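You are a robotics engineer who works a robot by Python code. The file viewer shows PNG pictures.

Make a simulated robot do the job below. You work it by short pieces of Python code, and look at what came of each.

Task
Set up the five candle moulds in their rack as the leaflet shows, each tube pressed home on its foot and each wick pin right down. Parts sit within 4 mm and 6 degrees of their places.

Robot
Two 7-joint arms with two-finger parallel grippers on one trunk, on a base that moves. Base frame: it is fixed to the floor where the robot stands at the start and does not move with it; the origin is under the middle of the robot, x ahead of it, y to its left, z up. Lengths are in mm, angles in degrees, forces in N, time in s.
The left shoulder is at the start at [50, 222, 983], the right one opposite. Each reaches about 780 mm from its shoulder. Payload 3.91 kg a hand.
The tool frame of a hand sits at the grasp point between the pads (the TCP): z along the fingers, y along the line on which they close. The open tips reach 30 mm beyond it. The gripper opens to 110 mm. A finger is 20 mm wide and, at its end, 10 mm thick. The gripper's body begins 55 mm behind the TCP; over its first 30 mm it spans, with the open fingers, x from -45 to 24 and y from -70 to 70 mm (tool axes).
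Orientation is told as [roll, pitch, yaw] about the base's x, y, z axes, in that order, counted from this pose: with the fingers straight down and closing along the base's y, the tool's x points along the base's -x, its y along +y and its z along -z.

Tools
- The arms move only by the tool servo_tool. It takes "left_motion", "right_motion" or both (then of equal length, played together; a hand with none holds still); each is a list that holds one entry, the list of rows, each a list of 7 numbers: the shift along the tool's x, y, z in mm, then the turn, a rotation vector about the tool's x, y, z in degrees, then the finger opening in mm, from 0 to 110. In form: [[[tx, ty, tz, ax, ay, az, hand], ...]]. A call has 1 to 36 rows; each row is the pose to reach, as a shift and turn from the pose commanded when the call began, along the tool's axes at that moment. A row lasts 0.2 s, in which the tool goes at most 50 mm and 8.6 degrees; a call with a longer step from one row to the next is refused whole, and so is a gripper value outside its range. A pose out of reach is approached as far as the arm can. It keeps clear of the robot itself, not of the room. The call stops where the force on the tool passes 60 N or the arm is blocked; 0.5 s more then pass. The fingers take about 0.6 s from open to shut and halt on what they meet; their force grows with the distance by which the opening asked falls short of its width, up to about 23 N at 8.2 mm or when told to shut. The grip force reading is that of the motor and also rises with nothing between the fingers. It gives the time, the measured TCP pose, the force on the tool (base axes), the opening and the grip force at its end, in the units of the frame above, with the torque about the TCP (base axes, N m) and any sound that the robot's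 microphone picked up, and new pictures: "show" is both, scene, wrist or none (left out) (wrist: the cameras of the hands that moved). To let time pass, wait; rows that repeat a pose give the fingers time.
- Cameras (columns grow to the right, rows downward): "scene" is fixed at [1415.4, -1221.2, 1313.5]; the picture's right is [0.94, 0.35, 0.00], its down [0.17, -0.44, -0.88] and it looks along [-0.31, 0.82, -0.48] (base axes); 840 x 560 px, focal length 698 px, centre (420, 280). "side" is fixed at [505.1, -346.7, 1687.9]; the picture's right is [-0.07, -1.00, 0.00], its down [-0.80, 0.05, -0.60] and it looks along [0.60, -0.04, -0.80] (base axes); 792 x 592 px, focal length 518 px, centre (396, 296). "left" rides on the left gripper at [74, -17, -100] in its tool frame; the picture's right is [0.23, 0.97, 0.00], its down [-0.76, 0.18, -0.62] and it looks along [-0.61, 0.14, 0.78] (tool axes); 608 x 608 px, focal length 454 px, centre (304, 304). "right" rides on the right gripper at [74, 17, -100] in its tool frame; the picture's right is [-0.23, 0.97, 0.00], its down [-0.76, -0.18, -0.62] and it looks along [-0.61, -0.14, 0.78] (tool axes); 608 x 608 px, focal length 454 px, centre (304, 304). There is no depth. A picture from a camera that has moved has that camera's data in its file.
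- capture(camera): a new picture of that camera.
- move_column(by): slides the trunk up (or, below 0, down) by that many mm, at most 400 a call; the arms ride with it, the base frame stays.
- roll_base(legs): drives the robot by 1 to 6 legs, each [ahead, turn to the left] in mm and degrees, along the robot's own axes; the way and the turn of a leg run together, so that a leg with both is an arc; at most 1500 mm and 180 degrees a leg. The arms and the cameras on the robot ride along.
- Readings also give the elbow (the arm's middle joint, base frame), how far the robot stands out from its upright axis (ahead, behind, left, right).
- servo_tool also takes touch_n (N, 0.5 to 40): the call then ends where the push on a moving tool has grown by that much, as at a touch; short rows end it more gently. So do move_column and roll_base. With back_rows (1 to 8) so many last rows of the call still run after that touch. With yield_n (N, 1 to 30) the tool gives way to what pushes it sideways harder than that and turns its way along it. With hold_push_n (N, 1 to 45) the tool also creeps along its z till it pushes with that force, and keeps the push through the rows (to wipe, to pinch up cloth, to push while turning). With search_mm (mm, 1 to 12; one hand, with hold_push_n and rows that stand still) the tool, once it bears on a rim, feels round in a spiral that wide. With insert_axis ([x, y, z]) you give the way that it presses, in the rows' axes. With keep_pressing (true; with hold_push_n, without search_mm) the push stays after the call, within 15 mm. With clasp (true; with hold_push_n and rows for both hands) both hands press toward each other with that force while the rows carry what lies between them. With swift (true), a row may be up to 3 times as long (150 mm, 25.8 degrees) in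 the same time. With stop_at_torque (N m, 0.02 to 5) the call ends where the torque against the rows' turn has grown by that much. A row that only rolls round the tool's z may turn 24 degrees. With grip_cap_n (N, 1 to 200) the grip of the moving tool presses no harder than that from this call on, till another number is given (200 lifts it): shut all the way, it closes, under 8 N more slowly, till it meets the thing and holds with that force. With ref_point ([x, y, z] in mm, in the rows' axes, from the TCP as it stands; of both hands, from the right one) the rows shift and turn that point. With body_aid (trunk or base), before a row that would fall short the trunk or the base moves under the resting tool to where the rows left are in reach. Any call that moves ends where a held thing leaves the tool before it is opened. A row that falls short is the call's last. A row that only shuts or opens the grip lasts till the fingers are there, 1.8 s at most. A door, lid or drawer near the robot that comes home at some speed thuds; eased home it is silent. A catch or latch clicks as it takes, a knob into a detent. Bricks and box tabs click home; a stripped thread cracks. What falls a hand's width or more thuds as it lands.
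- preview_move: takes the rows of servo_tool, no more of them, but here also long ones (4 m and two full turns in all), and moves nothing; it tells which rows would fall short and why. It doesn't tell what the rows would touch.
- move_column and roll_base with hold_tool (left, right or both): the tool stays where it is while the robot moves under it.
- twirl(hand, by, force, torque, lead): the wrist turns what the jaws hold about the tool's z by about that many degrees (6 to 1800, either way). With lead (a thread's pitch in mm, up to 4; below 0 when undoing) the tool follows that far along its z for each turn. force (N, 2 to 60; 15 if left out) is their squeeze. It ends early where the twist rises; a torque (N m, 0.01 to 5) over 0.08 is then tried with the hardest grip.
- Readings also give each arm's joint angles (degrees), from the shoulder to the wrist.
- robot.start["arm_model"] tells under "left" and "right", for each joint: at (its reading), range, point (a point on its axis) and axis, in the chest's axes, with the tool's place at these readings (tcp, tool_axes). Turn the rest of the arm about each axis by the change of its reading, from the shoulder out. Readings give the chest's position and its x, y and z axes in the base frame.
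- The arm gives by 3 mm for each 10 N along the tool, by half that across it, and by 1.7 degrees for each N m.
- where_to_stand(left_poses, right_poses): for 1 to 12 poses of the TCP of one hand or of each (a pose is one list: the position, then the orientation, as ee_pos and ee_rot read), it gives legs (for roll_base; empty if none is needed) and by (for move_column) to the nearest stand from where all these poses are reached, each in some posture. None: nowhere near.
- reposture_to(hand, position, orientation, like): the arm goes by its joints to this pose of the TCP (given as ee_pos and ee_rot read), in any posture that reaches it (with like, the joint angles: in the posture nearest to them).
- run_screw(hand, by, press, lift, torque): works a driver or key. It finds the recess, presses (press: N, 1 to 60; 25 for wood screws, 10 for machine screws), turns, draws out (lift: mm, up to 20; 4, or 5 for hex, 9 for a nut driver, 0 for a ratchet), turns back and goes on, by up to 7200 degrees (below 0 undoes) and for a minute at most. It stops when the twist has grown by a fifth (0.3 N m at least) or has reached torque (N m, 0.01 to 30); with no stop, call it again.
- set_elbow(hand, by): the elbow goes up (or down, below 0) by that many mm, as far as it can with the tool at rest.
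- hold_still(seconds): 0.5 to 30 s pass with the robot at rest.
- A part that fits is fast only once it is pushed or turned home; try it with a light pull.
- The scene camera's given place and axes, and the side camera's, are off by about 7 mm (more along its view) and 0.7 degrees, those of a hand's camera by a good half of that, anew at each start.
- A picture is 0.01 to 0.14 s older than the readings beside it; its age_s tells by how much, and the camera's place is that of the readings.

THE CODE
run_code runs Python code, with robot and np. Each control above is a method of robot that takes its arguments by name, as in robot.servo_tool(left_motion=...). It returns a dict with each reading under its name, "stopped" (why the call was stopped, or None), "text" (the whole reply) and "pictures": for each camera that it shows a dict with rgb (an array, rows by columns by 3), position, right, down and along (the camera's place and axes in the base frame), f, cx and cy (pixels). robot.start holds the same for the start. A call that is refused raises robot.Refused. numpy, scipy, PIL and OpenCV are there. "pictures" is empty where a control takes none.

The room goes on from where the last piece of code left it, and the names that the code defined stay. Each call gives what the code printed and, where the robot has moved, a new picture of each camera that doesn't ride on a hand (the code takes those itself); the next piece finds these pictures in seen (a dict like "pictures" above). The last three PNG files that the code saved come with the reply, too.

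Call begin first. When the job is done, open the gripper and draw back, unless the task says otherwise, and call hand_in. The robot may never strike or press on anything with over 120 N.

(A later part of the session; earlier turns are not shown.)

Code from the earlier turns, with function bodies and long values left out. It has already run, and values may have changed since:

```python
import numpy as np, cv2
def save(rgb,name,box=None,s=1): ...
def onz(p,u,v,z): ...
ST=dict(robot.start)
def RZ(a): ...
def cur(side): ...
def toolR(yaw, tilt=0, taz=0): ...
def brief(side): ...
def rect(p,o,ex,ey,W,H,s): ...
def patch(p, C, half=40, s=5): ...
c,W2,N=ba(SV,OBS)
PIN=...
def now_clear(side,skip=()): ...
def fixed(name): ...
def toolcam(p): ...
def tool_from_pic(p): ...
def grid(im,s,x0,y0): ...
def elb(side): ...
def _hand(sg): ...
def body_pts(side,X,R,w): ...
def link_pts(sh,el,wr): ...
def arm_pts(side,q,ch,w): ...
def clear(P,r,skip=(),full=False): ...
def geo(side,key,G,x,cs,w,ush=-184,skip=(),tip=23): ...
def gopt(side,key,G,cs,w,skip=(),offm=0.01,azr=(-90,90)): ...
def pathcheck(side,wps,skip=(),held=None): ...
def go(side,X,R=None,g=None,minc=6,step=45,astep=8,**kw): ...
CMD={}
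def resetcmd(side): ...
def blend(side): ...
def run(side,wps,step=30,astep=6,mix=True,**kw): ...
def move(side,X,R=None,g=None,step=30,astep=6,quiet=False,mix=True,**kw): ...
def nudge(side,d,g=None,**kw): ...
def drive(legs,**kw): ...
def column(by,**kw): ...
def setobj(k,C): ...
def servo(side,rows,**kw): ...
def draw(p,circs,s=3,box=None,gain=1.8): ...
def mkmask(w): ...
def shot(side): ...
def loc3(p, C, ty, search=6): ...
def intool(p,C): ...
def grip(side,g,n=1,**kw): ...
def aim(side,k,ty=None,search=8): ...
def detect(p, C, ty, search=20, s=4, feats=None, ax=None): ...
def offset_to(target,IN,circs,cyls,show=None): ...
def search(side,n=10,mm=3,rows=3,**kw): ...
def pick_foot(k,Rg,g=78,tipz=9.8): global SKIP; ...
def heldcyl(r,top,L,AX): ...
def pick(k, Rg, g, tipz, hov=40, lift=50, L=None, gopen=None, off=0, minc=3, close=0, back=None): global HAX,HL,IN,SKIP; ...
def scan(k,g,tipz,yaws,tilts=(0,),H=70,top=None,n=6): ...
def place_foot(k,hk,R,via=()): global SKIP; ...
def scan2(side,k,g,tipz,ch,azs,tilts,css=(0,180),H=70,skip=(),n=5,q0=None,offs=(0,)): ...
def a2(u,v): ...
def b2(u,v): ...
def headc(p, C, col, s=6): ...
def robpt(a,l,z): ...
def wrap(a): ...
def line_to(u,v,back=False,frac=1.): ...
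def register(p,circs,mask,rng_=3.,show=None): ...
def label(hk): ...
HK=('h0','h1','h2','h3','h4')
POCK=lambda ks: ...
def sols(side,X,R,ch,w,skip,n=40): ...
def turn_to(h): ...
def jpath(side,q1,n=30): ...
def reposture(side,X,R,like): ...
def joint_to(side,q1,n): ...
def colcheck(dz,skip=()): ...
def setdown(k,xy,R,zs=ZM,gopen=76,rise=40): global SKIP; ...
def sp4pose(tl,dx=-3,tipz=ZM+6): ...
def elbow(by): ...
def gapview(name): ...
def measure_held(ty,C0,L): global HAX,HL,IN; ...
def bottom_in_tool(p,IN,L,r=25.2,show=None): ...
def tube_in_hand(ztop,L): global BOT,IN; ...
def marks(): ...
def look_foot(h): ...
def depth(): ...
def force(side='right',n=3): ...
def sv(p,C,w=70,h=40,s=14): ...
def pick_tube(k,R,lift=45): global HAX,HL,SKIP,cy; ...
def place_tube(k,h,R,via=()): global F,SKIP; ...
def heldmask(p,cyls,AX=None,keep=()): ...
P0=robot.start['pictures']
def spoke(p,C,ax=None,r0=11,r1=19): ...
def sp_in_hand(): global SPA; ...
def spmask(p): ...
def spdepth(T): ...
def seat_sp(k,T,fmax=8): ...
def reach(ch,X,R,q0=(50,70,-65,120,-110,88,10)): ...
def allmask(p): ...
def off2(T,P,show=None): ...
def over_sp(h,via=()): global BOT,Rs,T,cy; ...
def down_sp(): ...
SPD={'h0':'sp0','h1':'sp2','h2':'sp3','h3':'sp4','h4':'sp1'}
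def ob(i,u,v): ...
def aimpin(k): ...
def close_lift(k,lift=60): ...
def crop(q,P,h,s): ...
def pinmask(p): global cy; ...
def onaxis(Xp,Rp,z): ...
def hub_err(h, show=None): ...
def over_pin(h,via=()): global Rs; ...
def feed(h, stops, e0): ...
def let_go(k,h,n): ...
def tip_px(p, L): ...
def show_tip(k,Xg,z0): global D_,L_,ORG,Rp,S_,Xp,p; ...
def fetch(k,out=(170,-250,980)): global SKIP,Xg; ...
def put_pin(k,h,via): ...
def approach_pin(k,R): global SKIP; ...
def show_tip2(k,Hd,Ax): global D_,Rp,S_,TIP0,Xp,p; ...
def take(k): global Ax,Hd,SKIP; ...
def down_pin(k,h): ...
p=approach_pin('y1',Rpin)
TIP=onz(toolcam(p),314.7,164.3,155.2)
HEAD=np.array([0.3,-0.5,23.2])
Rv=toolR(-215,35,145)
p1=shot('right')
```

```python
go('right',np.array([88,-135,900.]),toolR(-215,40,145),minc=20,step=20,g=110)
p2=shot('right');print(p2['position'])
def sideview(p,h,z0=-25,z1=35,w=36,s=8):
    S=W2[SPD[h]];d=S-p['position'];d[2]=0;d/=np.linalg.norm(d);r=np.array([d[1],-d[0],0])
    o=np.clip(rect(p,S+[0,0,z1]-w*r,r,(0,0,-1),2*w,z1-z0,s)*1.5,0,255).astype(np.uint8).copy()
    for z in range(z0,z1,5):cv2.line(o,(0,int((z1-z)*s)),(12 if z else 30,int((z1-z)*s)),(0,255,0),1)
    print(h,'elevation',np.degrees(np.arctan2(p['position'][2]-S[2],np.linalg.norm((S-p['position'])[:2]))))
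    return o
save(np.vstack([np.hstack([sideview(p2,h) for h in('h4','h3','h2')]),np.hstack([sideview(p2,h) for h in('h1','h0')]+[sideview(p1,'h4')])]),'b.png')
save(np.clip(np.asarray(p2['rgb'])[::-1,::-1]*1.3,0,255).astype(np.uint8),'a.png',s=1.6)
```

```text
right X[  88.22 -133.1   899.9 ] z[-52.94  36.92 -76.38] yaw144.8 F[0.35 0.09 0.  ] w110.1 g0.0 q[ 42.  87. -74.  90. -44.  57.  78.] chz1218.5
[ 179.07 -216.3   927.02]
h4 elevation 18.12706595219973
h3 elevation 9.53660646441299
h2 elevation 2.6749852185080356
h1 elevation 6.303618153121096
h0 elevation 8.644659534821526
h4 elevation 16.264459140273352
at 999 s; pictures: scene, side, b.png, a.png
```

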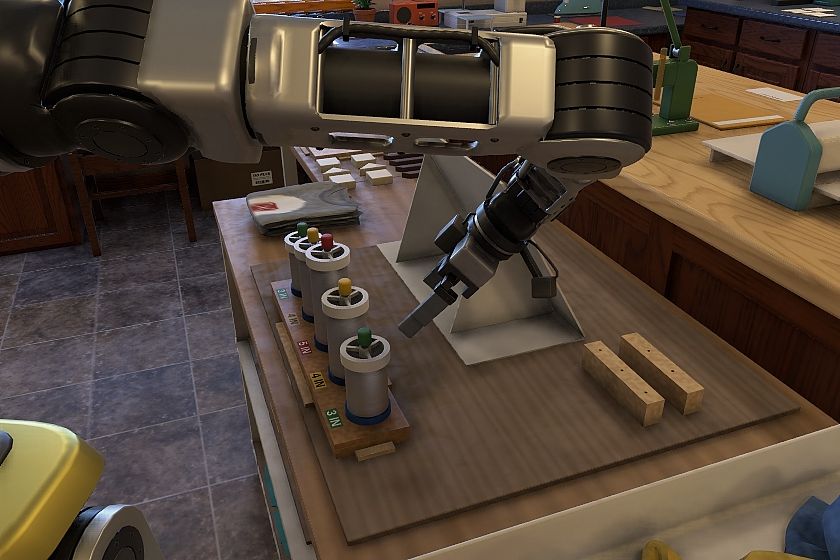

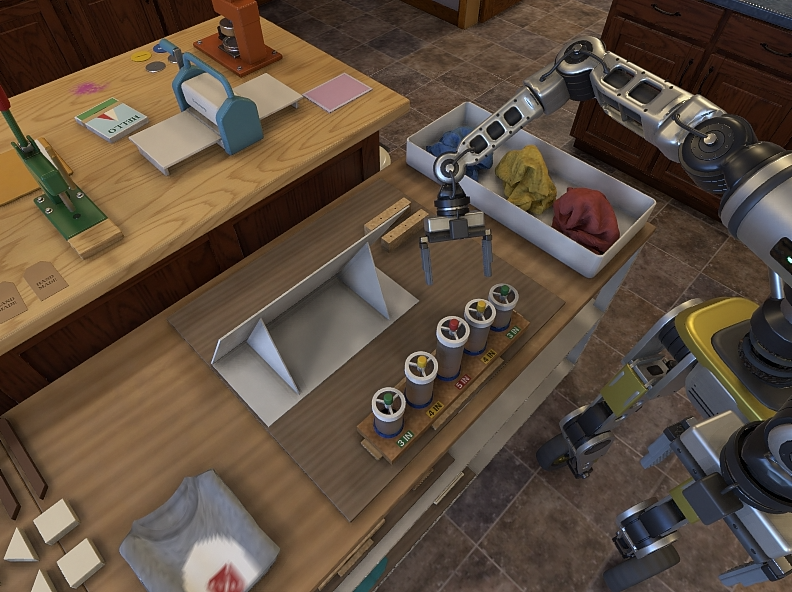

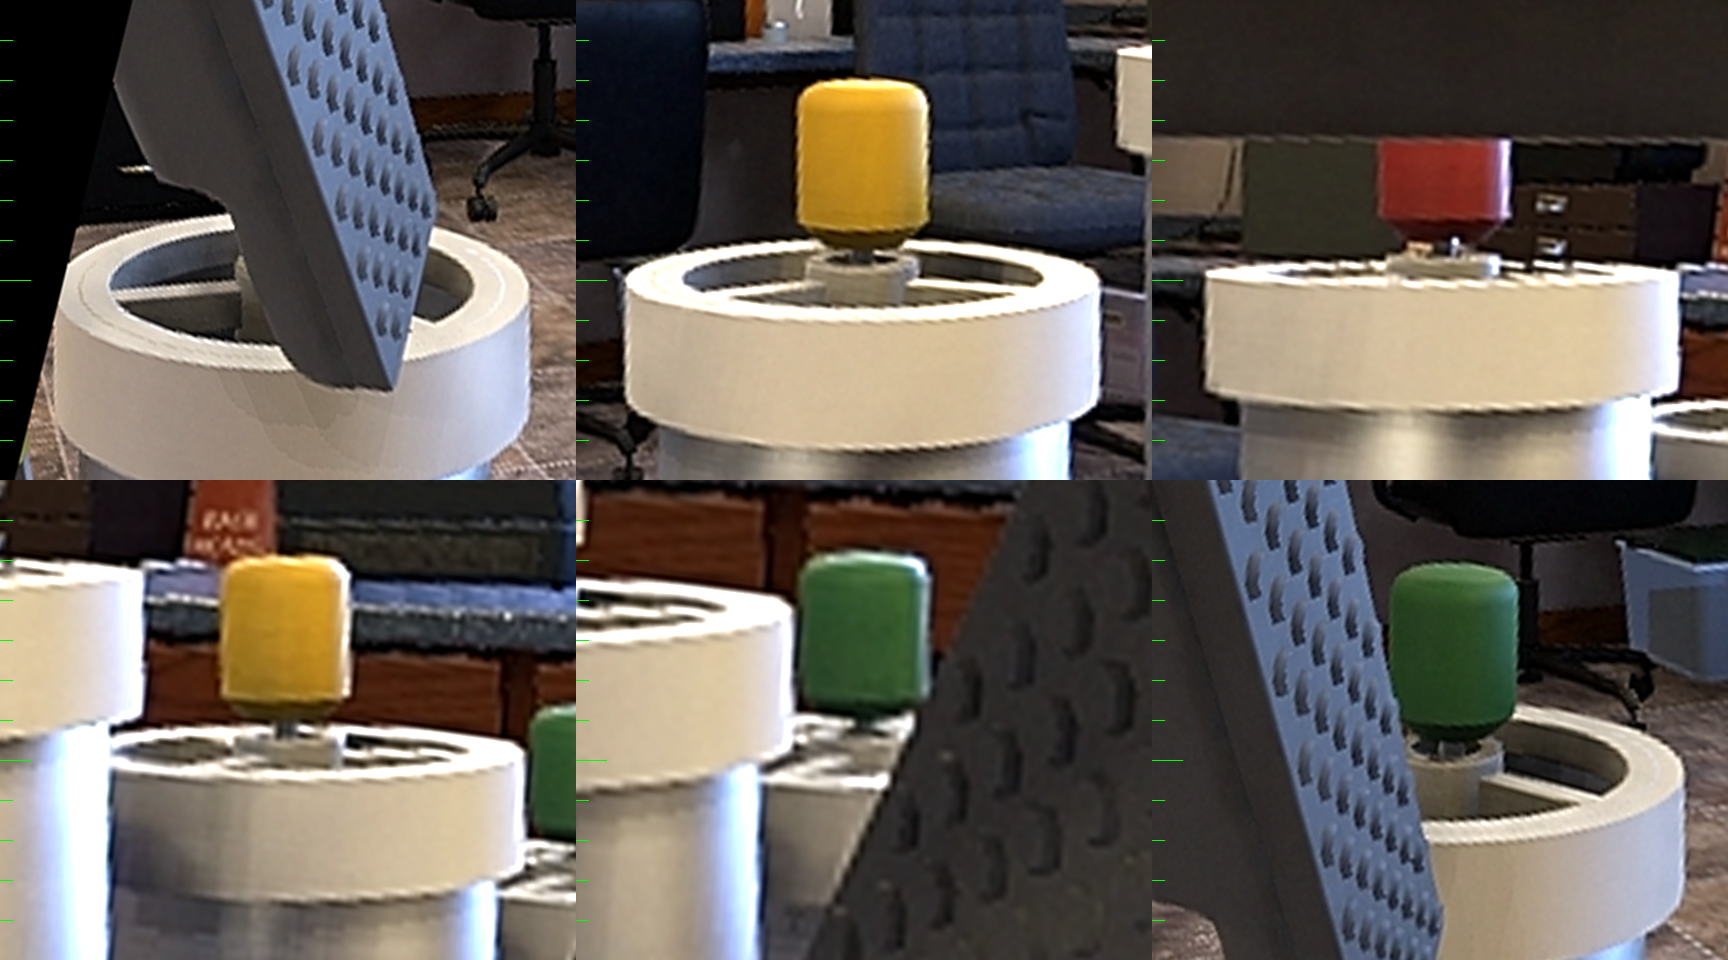

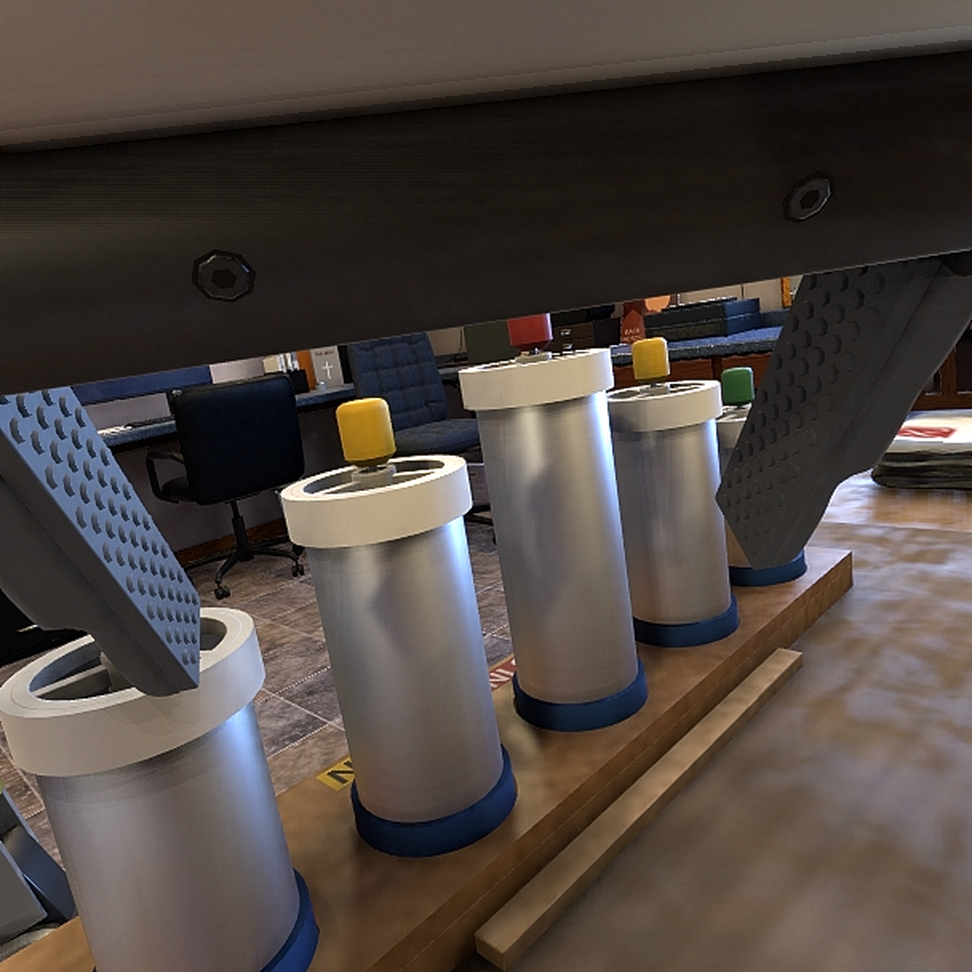

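```python
go('right',np.array([110,-175,985.]),toolR(-215,15,145),minc=15,step=25)
go('right',np.array([70,-150,1010.]),toolR(-120),g=42,minc=15)
PIN['y2']=np.r_[W2['sp4'][:2],W2['sp4'][2]+14.5]
go('right',np.r_[PIN['y2'][:2],975.],toolR(-90),g=42,minc=15)
p=shot('right');Xp,Rp=tool_from_pic(p);d=detect(p,W2['sp4'],'sp',search=4);e=(d[0]-Xp)[:2];print(e)
cy=[(np.array([0,0,25.]),5)]
nudge('right',(e[0],e[1],-22),step=8,quiet=True)
p=shot('right');Xp,Rp=tool_from_pic(p);d=detect(p,W2['sp4'],'sp',search=4);e=(d[0]-Xp)[:2];print(e,Xp)
nudge('right',(e[0]*.8,e[1]*.8,-2),quiet=True);grip('right',0)
r=nudge('right',(0,0,-12),step=1,touch_n=3)
def zc():
    p=shot('right');Xp,Rp=tool_from_pic(p);o=register(p,marks(),allmask(p));return p,(round(Xp[2]-o[0][2],1) if o else None),cur('right')[0][2]
p,a,b=zc();print(a,b,force());save(p['rgb'],'a.png',s=1.3)
```

```text
right X[ 108.77 -173.61  985.2 ] z[-20.62  15.08 -96.68] yaw144.6 F[ 0.59 -0.39  0.  ] w110.1 g0.1 q[ 47. 100. -63. 109. -74.  68. 107.] chz1218.5
right X[  68.92 -149.55 1010.4 ] z[   0.04   -0.63 -100.  ] yaw-119.9 F[ 0.07  1.14 -1.4 ] w41.6 g0.0 q[ 48.  92. -53. 121. -91.  86.  36.] chz1218.5
right X[-11.71 -85.26 976.6 ] z[  -0.17   -0.35 -100.  ] yaw-89.9 F[ 0.06  0.22 -0.1 ] w41.6 g0.1 q[  54.   72.  -60.  124. -102.   92.   25.] chz1218.8
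[0.12 0.43]
[-0.45  0.48] [-10.08 -86.7  954.71]
grip: width 0.0 force 18.3
  !! stopped in row 12 (right hand): the force on the tool changed by as much as was asked; the commanded pose now  {}
right X[-11.11 -84.73 940.8 ] z[  -0.17   -0.17 -100.  ] yaw-90.1 F[-0.44  0.26  0.4 ] w0.0 g17.8 q[  50.   71.  -63.  122. -106.   87.   25.] chz1218.7
942.5 940.8 [-0.11 -0.35  0.35]
at 1012 s; pictures: scene, side, a.png
```

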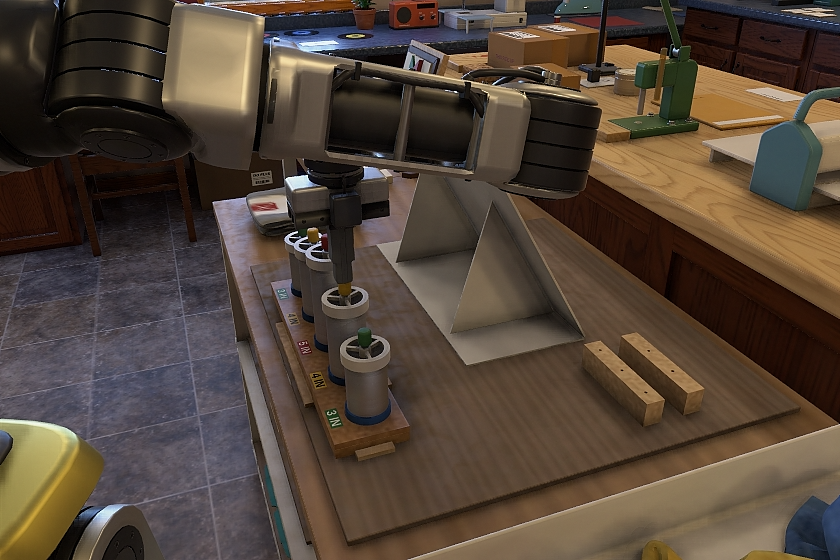

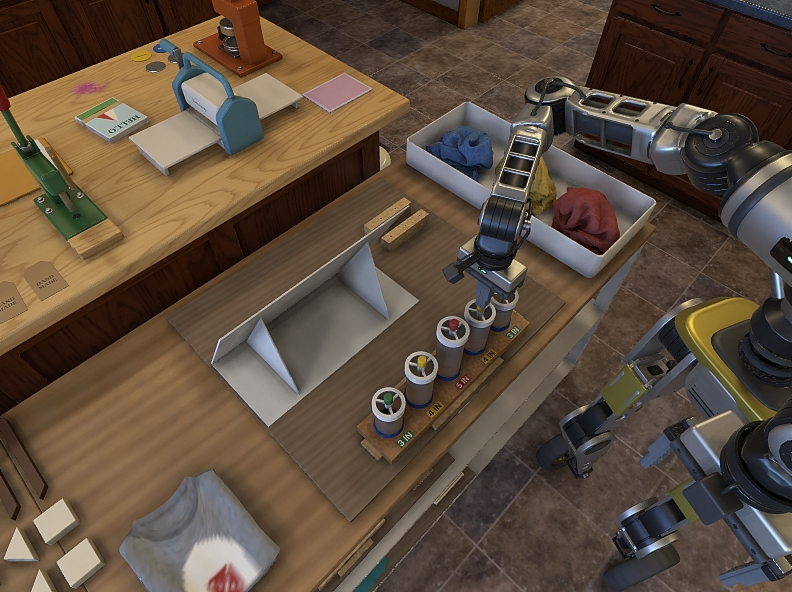

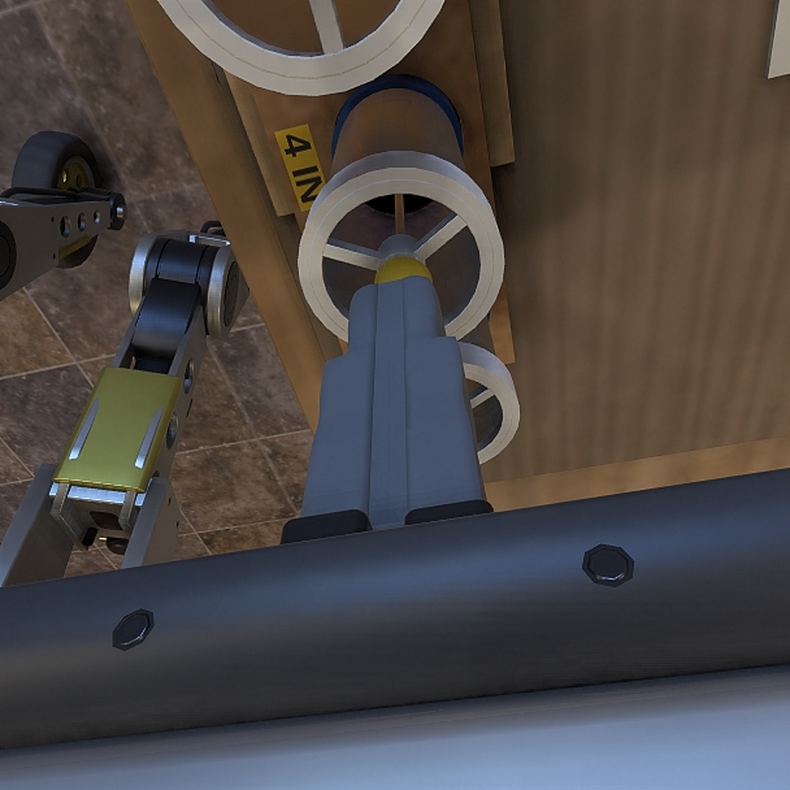

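```python
n=0
for i in range(8):
    r=nudge('right',(0,0,-1.5),quiet=True);n+=1.5;f=force();p,a,b=zc();print(n,a,b,f,r.get('heard',''))
    if f[2]>21 or np.hypot(*f[:2])>4:break
save(p['rgb'],'a.png',s=1.3)
nudge('right',(0,0,n),step=3,quiet=True);nudge('right',(0,0,35),step=10)
```

```text
1.5 942.5 940.8 [ 0.24 -0.09  2.28] 
3.0 942.5 940.8 [-0.45  0.09  4.47] 
4.5 942.1 940.7 [0.06 0.02 9.03] 
6.0 942.0 940.9 [-0.53 -0.03 11.23] 
7.5 942.0 941.5 [-0.06 -0.34 15.68] 
9.0 943.4 940.8 [-0.38 -0.28 20.  ] 
10.5 943.4 940.8 [-0.02 -0.24 21.59] 
right X[-11.5  -85.18 976.8 ] z[  -0.17   -0.   -100.  ] yaw-90.0 F[ 1.01 -0.36  0.4 ] w0.0 g18.1 q[  53.   72.  -60.  124. -102.   92.   25.] chz1218.8
at 1022 s; pictures: scene, side, a.png
```

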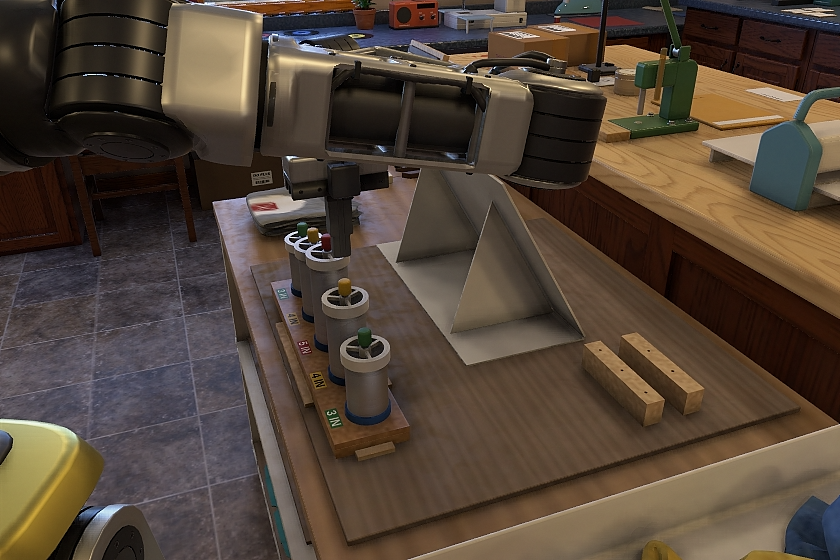

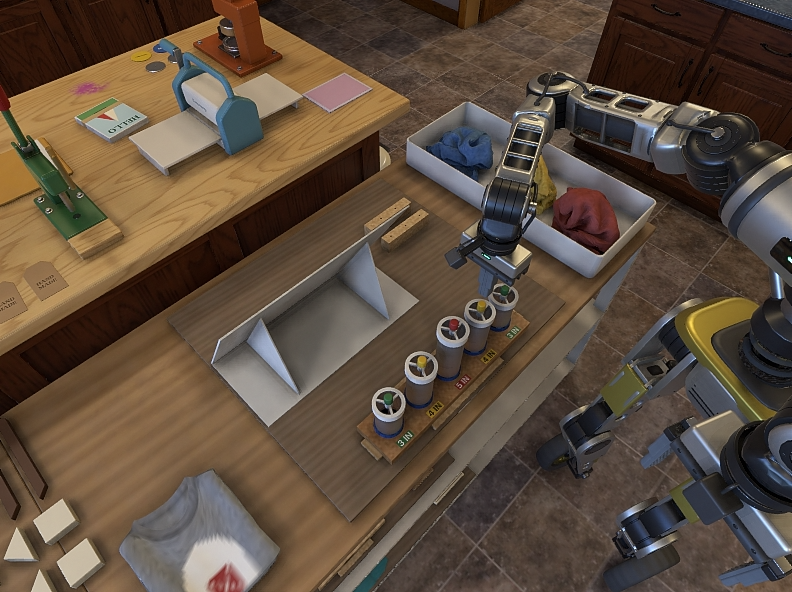

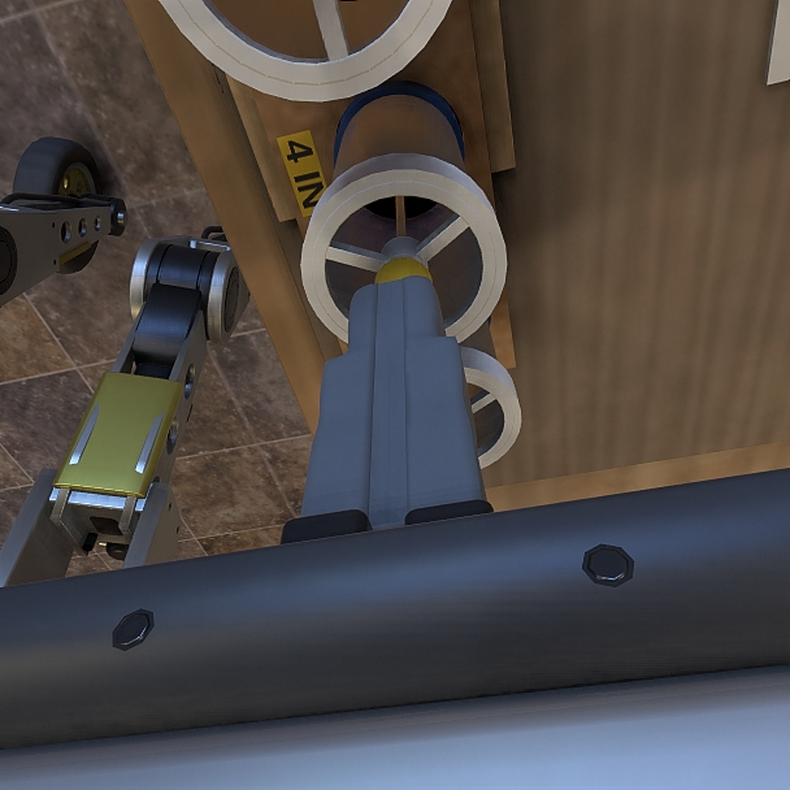

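```python
go('right',np.array([-10,-85,1020.]),toolR(-90),g=110,minc=15)
ims=[]
for h in HK[::-1]:
    S=W2[SPD[h]];go('right',np.array([-15,S[1]-20 if h!='h4' else S[1],1020.]),toolR(-90),minc=15)
    p=shot('right');cy=[];d=detect(p,S,'sp',search=5);o=register(p,marks(),allmask(p));c=p['position']
    C=c+(d[0]-c)*(S[2]+o[0][2]-c[2])/(S[2]-c[2])-o[0]
    print(h,'off pocket',(C-S)[:2],'r',d[1],'spoke',spoke(p,d[0],r0=15,r1=20));ims.append(patch(p,d[0],41,4))
save(np.hstack(ims[::-1]),'a.png')
```

```text
right X[ -11.49  -85.46 1020.6 ] z[   0.    0. -100.] yaw-89.5 F[-0.52  0.32  0.1 ] w110.0 g0.1 q[ 58.  72. -56. 125. -96.  98.  25.] chz1218.8
right X[ -13.05 -167.53 1019.7 ] z[   0.17    0.17 -100.  ] yaw-90.1 F[ 0.58 -0.25 -0.3 ] w110.0 g0.1 q[ 52.  93. -55. 139. -92.  86.  22.] chz1218.8
h4 off pocket [0.61 0.41] r [22.47 29.35] spoke (28.935457618101385, array([29. , 28.3, 29.5]))
right X[ -15.16 -107.02 1022.1 ] z[   0.    0. -100.] yaw-90.1 F[-0.23  0.2  -0.8 ] w110.0 g0.0 q[ 55.  76. -53. 129. -95.  97.  26.] chz1218.8
h3 off pocket [-0.03 -0.38] r [22.44 29.32] spoke (30.557051756567656, array([31. , 30. , 30.7]))
right X[ -15.3   -24.91 1021.4 ] z[  -0.     -0.17 -100.  ] yaw-90.1 F[0.47 0.38 1.3 ] w110.0 g0.1 q[  62.   59.  -58.  114. -100.  103.   26.] chz1218.4
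h2 off pocket [-0.18 -0.37] r [22.51 29.39] spoke (30.969246725486258, array([31.5, 30.3, 31.1]))
right X[ -14.13   58.98 1021.8 ] z[  -0.     -0.17 -100.  ] yaw-90.1 F[-0.49  0.96 -0.1 ] w110.0 g0.2 q[  70.   44.  -64.   94. -103.  103.   21.] chz1220.3
h1 off pocket [-1.   0.5] r [22.46 29.36] spoke (29.189885445138746, array([29.8, 28.3, 29.4]))
right X[ -15.74  139.86 1019.  ] z[  -0.17   -0.17 -100.  ] yaw-90.1 F[-0.06 -0.22  0.3 ] w110.0 g0.0 q[  76.   29.  -67.   70. -107.  101.   12.] chz1220.3
h0 off pocket [-1.23  0.48] r [22.32 29.21] spoke (30.474406349664864, array([31.1, 29.7, 30.7]))
at 1027 s; pictures: scene, side, a.png
```

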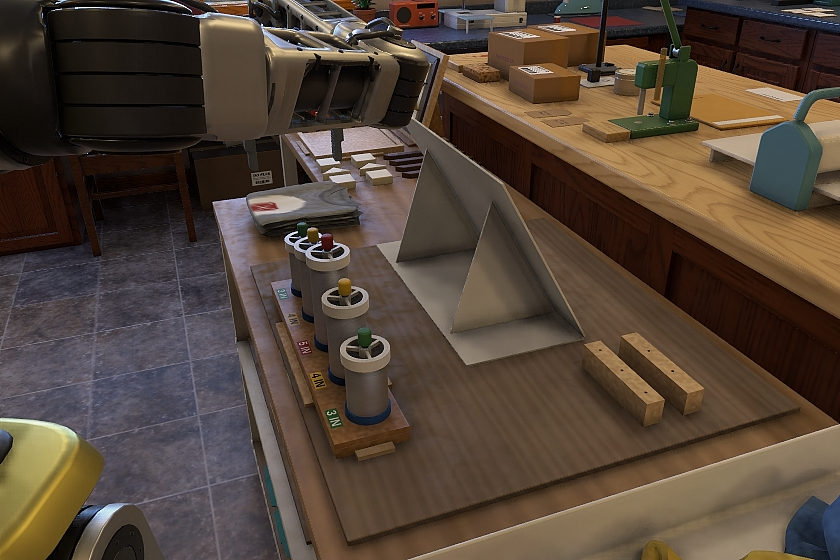

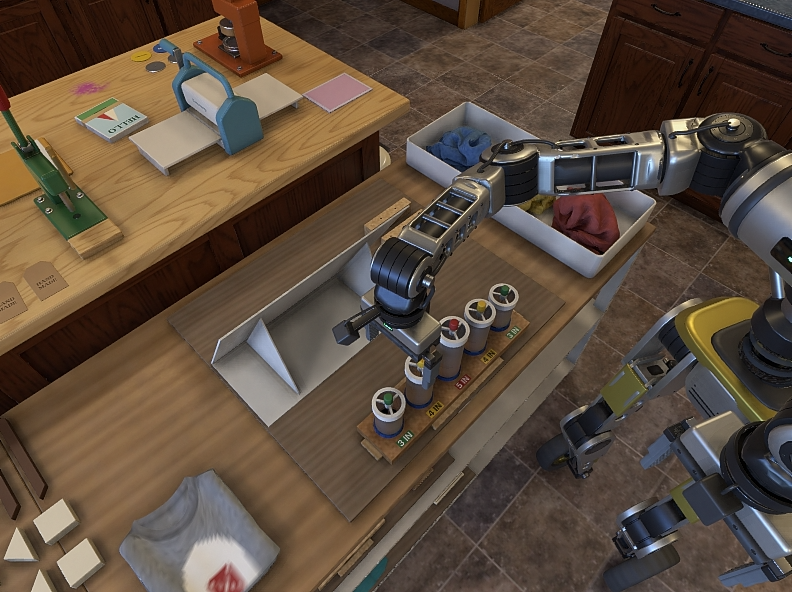

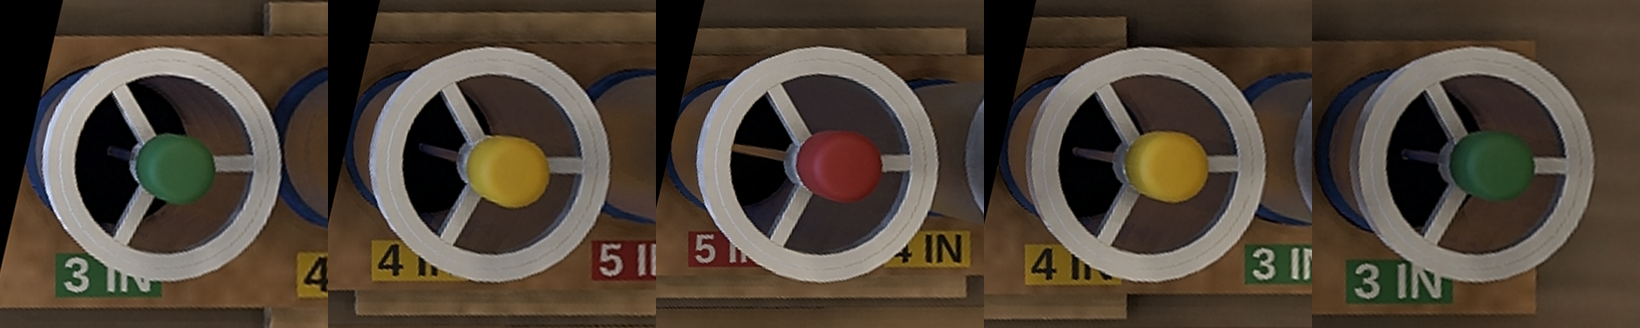

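```python
go('right',np.array([10,60,1080.]),toolR(-90),minc=30)
go('right',np.array([130,-240,1140.]),toolR(-100),minc=30)
robot.hold_still(seconds=3)
print(now_clear('right'),ST['left_width'],ST['right_width'],cur('left')[0])
S_=fixed('scene');D_=fixed('side')
save(np.hstack([crop(S_,np.array([-10,-30,830.]),130,3),crop(D_,np.array([-10,0,830.]),130,3)]),'a.png')
f=lambda q:cv2.GaussianBlur(np.asarray(q['rgb']).astype(np.float32),(0,0),1.2)
dd=[np.clip(np.abs(f(a)-f(P0[n])).mean(2)*5,0,255).astype(np.uint8)[:560,:792] for a,n in((S_,'scene'),(D_,'side'))]
save(np.dstack([np.hstack(dd)]*3),'b.png')
```

```text
right X[   9.82   61.2  1076.6 ] z[   0.      0.52 -100.  ] yaw-90.1 F[ 0.77  0.12 -0.3 ] w110.0 g0.1 q[ 84.  47. -72.  90. -95. 104.  18.] chz1217.0
right X[ 129.13 -240.49 1139.7 ] z[  -0.52    0.09 -100.  ] yaw-100.1 F[ 0.22  1.01 -0.4 ] w110.0 g0.1 q[ 82. 105. -61. 113. -79. 108.  -4.] chz1216.9
clear 167 (easel) easel 167 110.1 110.0 [-409.45  121.68 1154.3 ]
origin 207 185 scale 3
origin 317 224 scale 3
at 1033 s; pictures: scene, side, a.png, b.png
```

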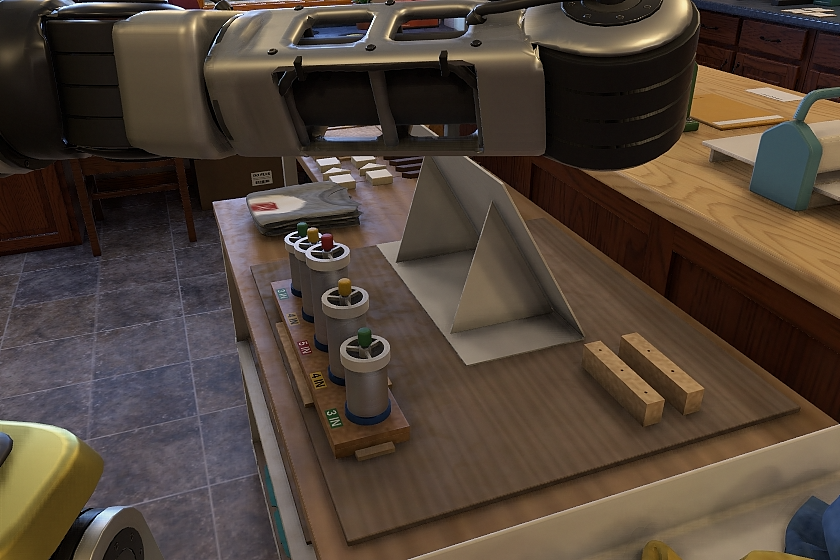

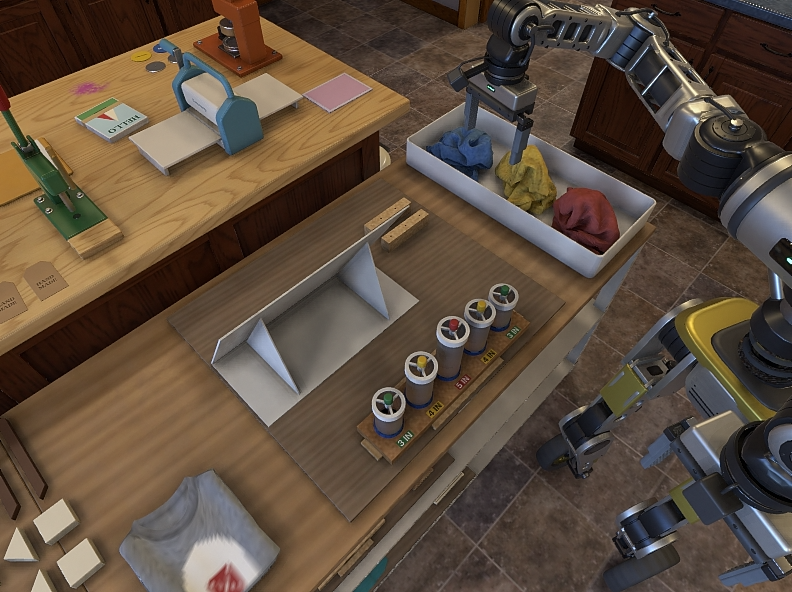

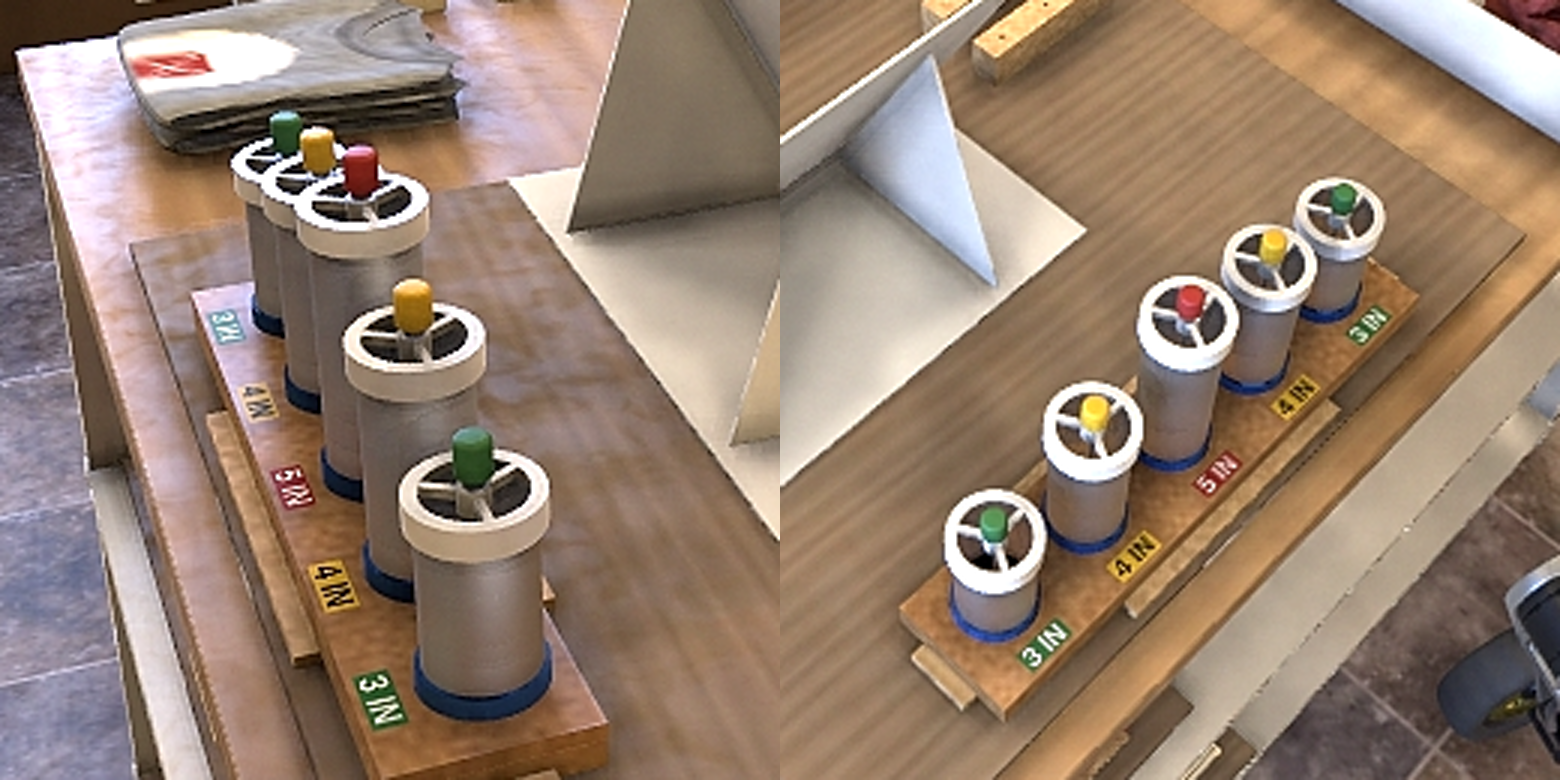

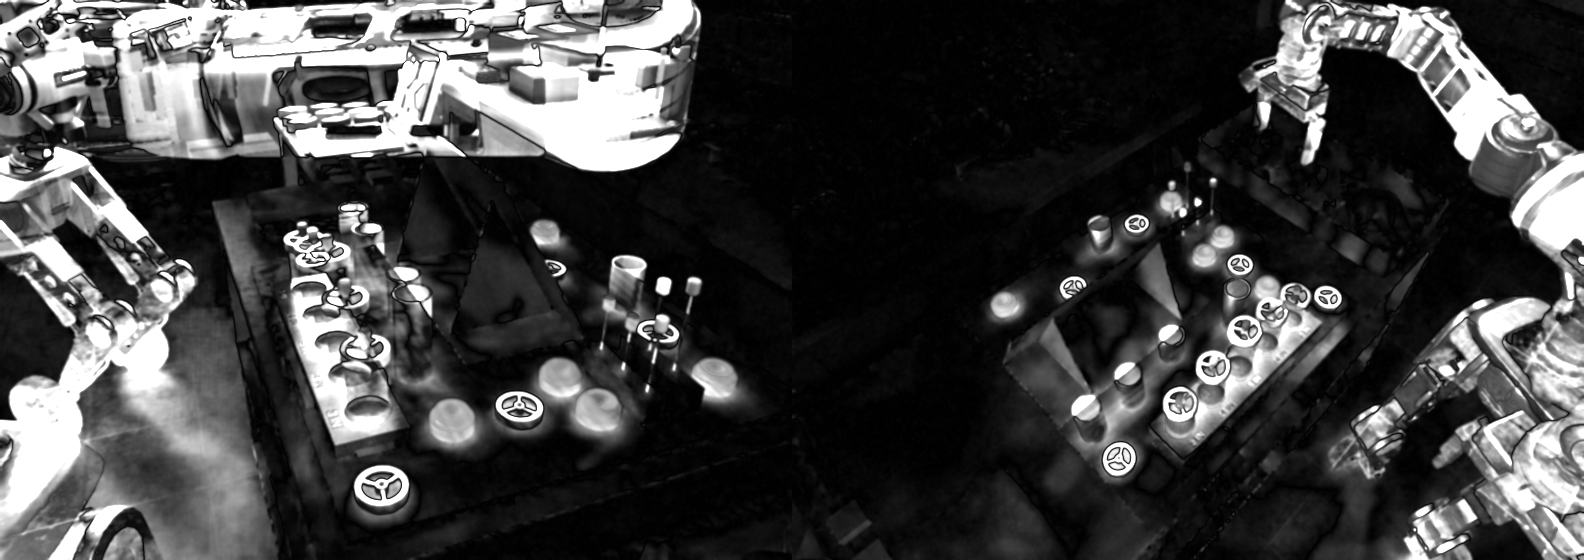

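Request:
hand_in()

```text
Handed in.
```

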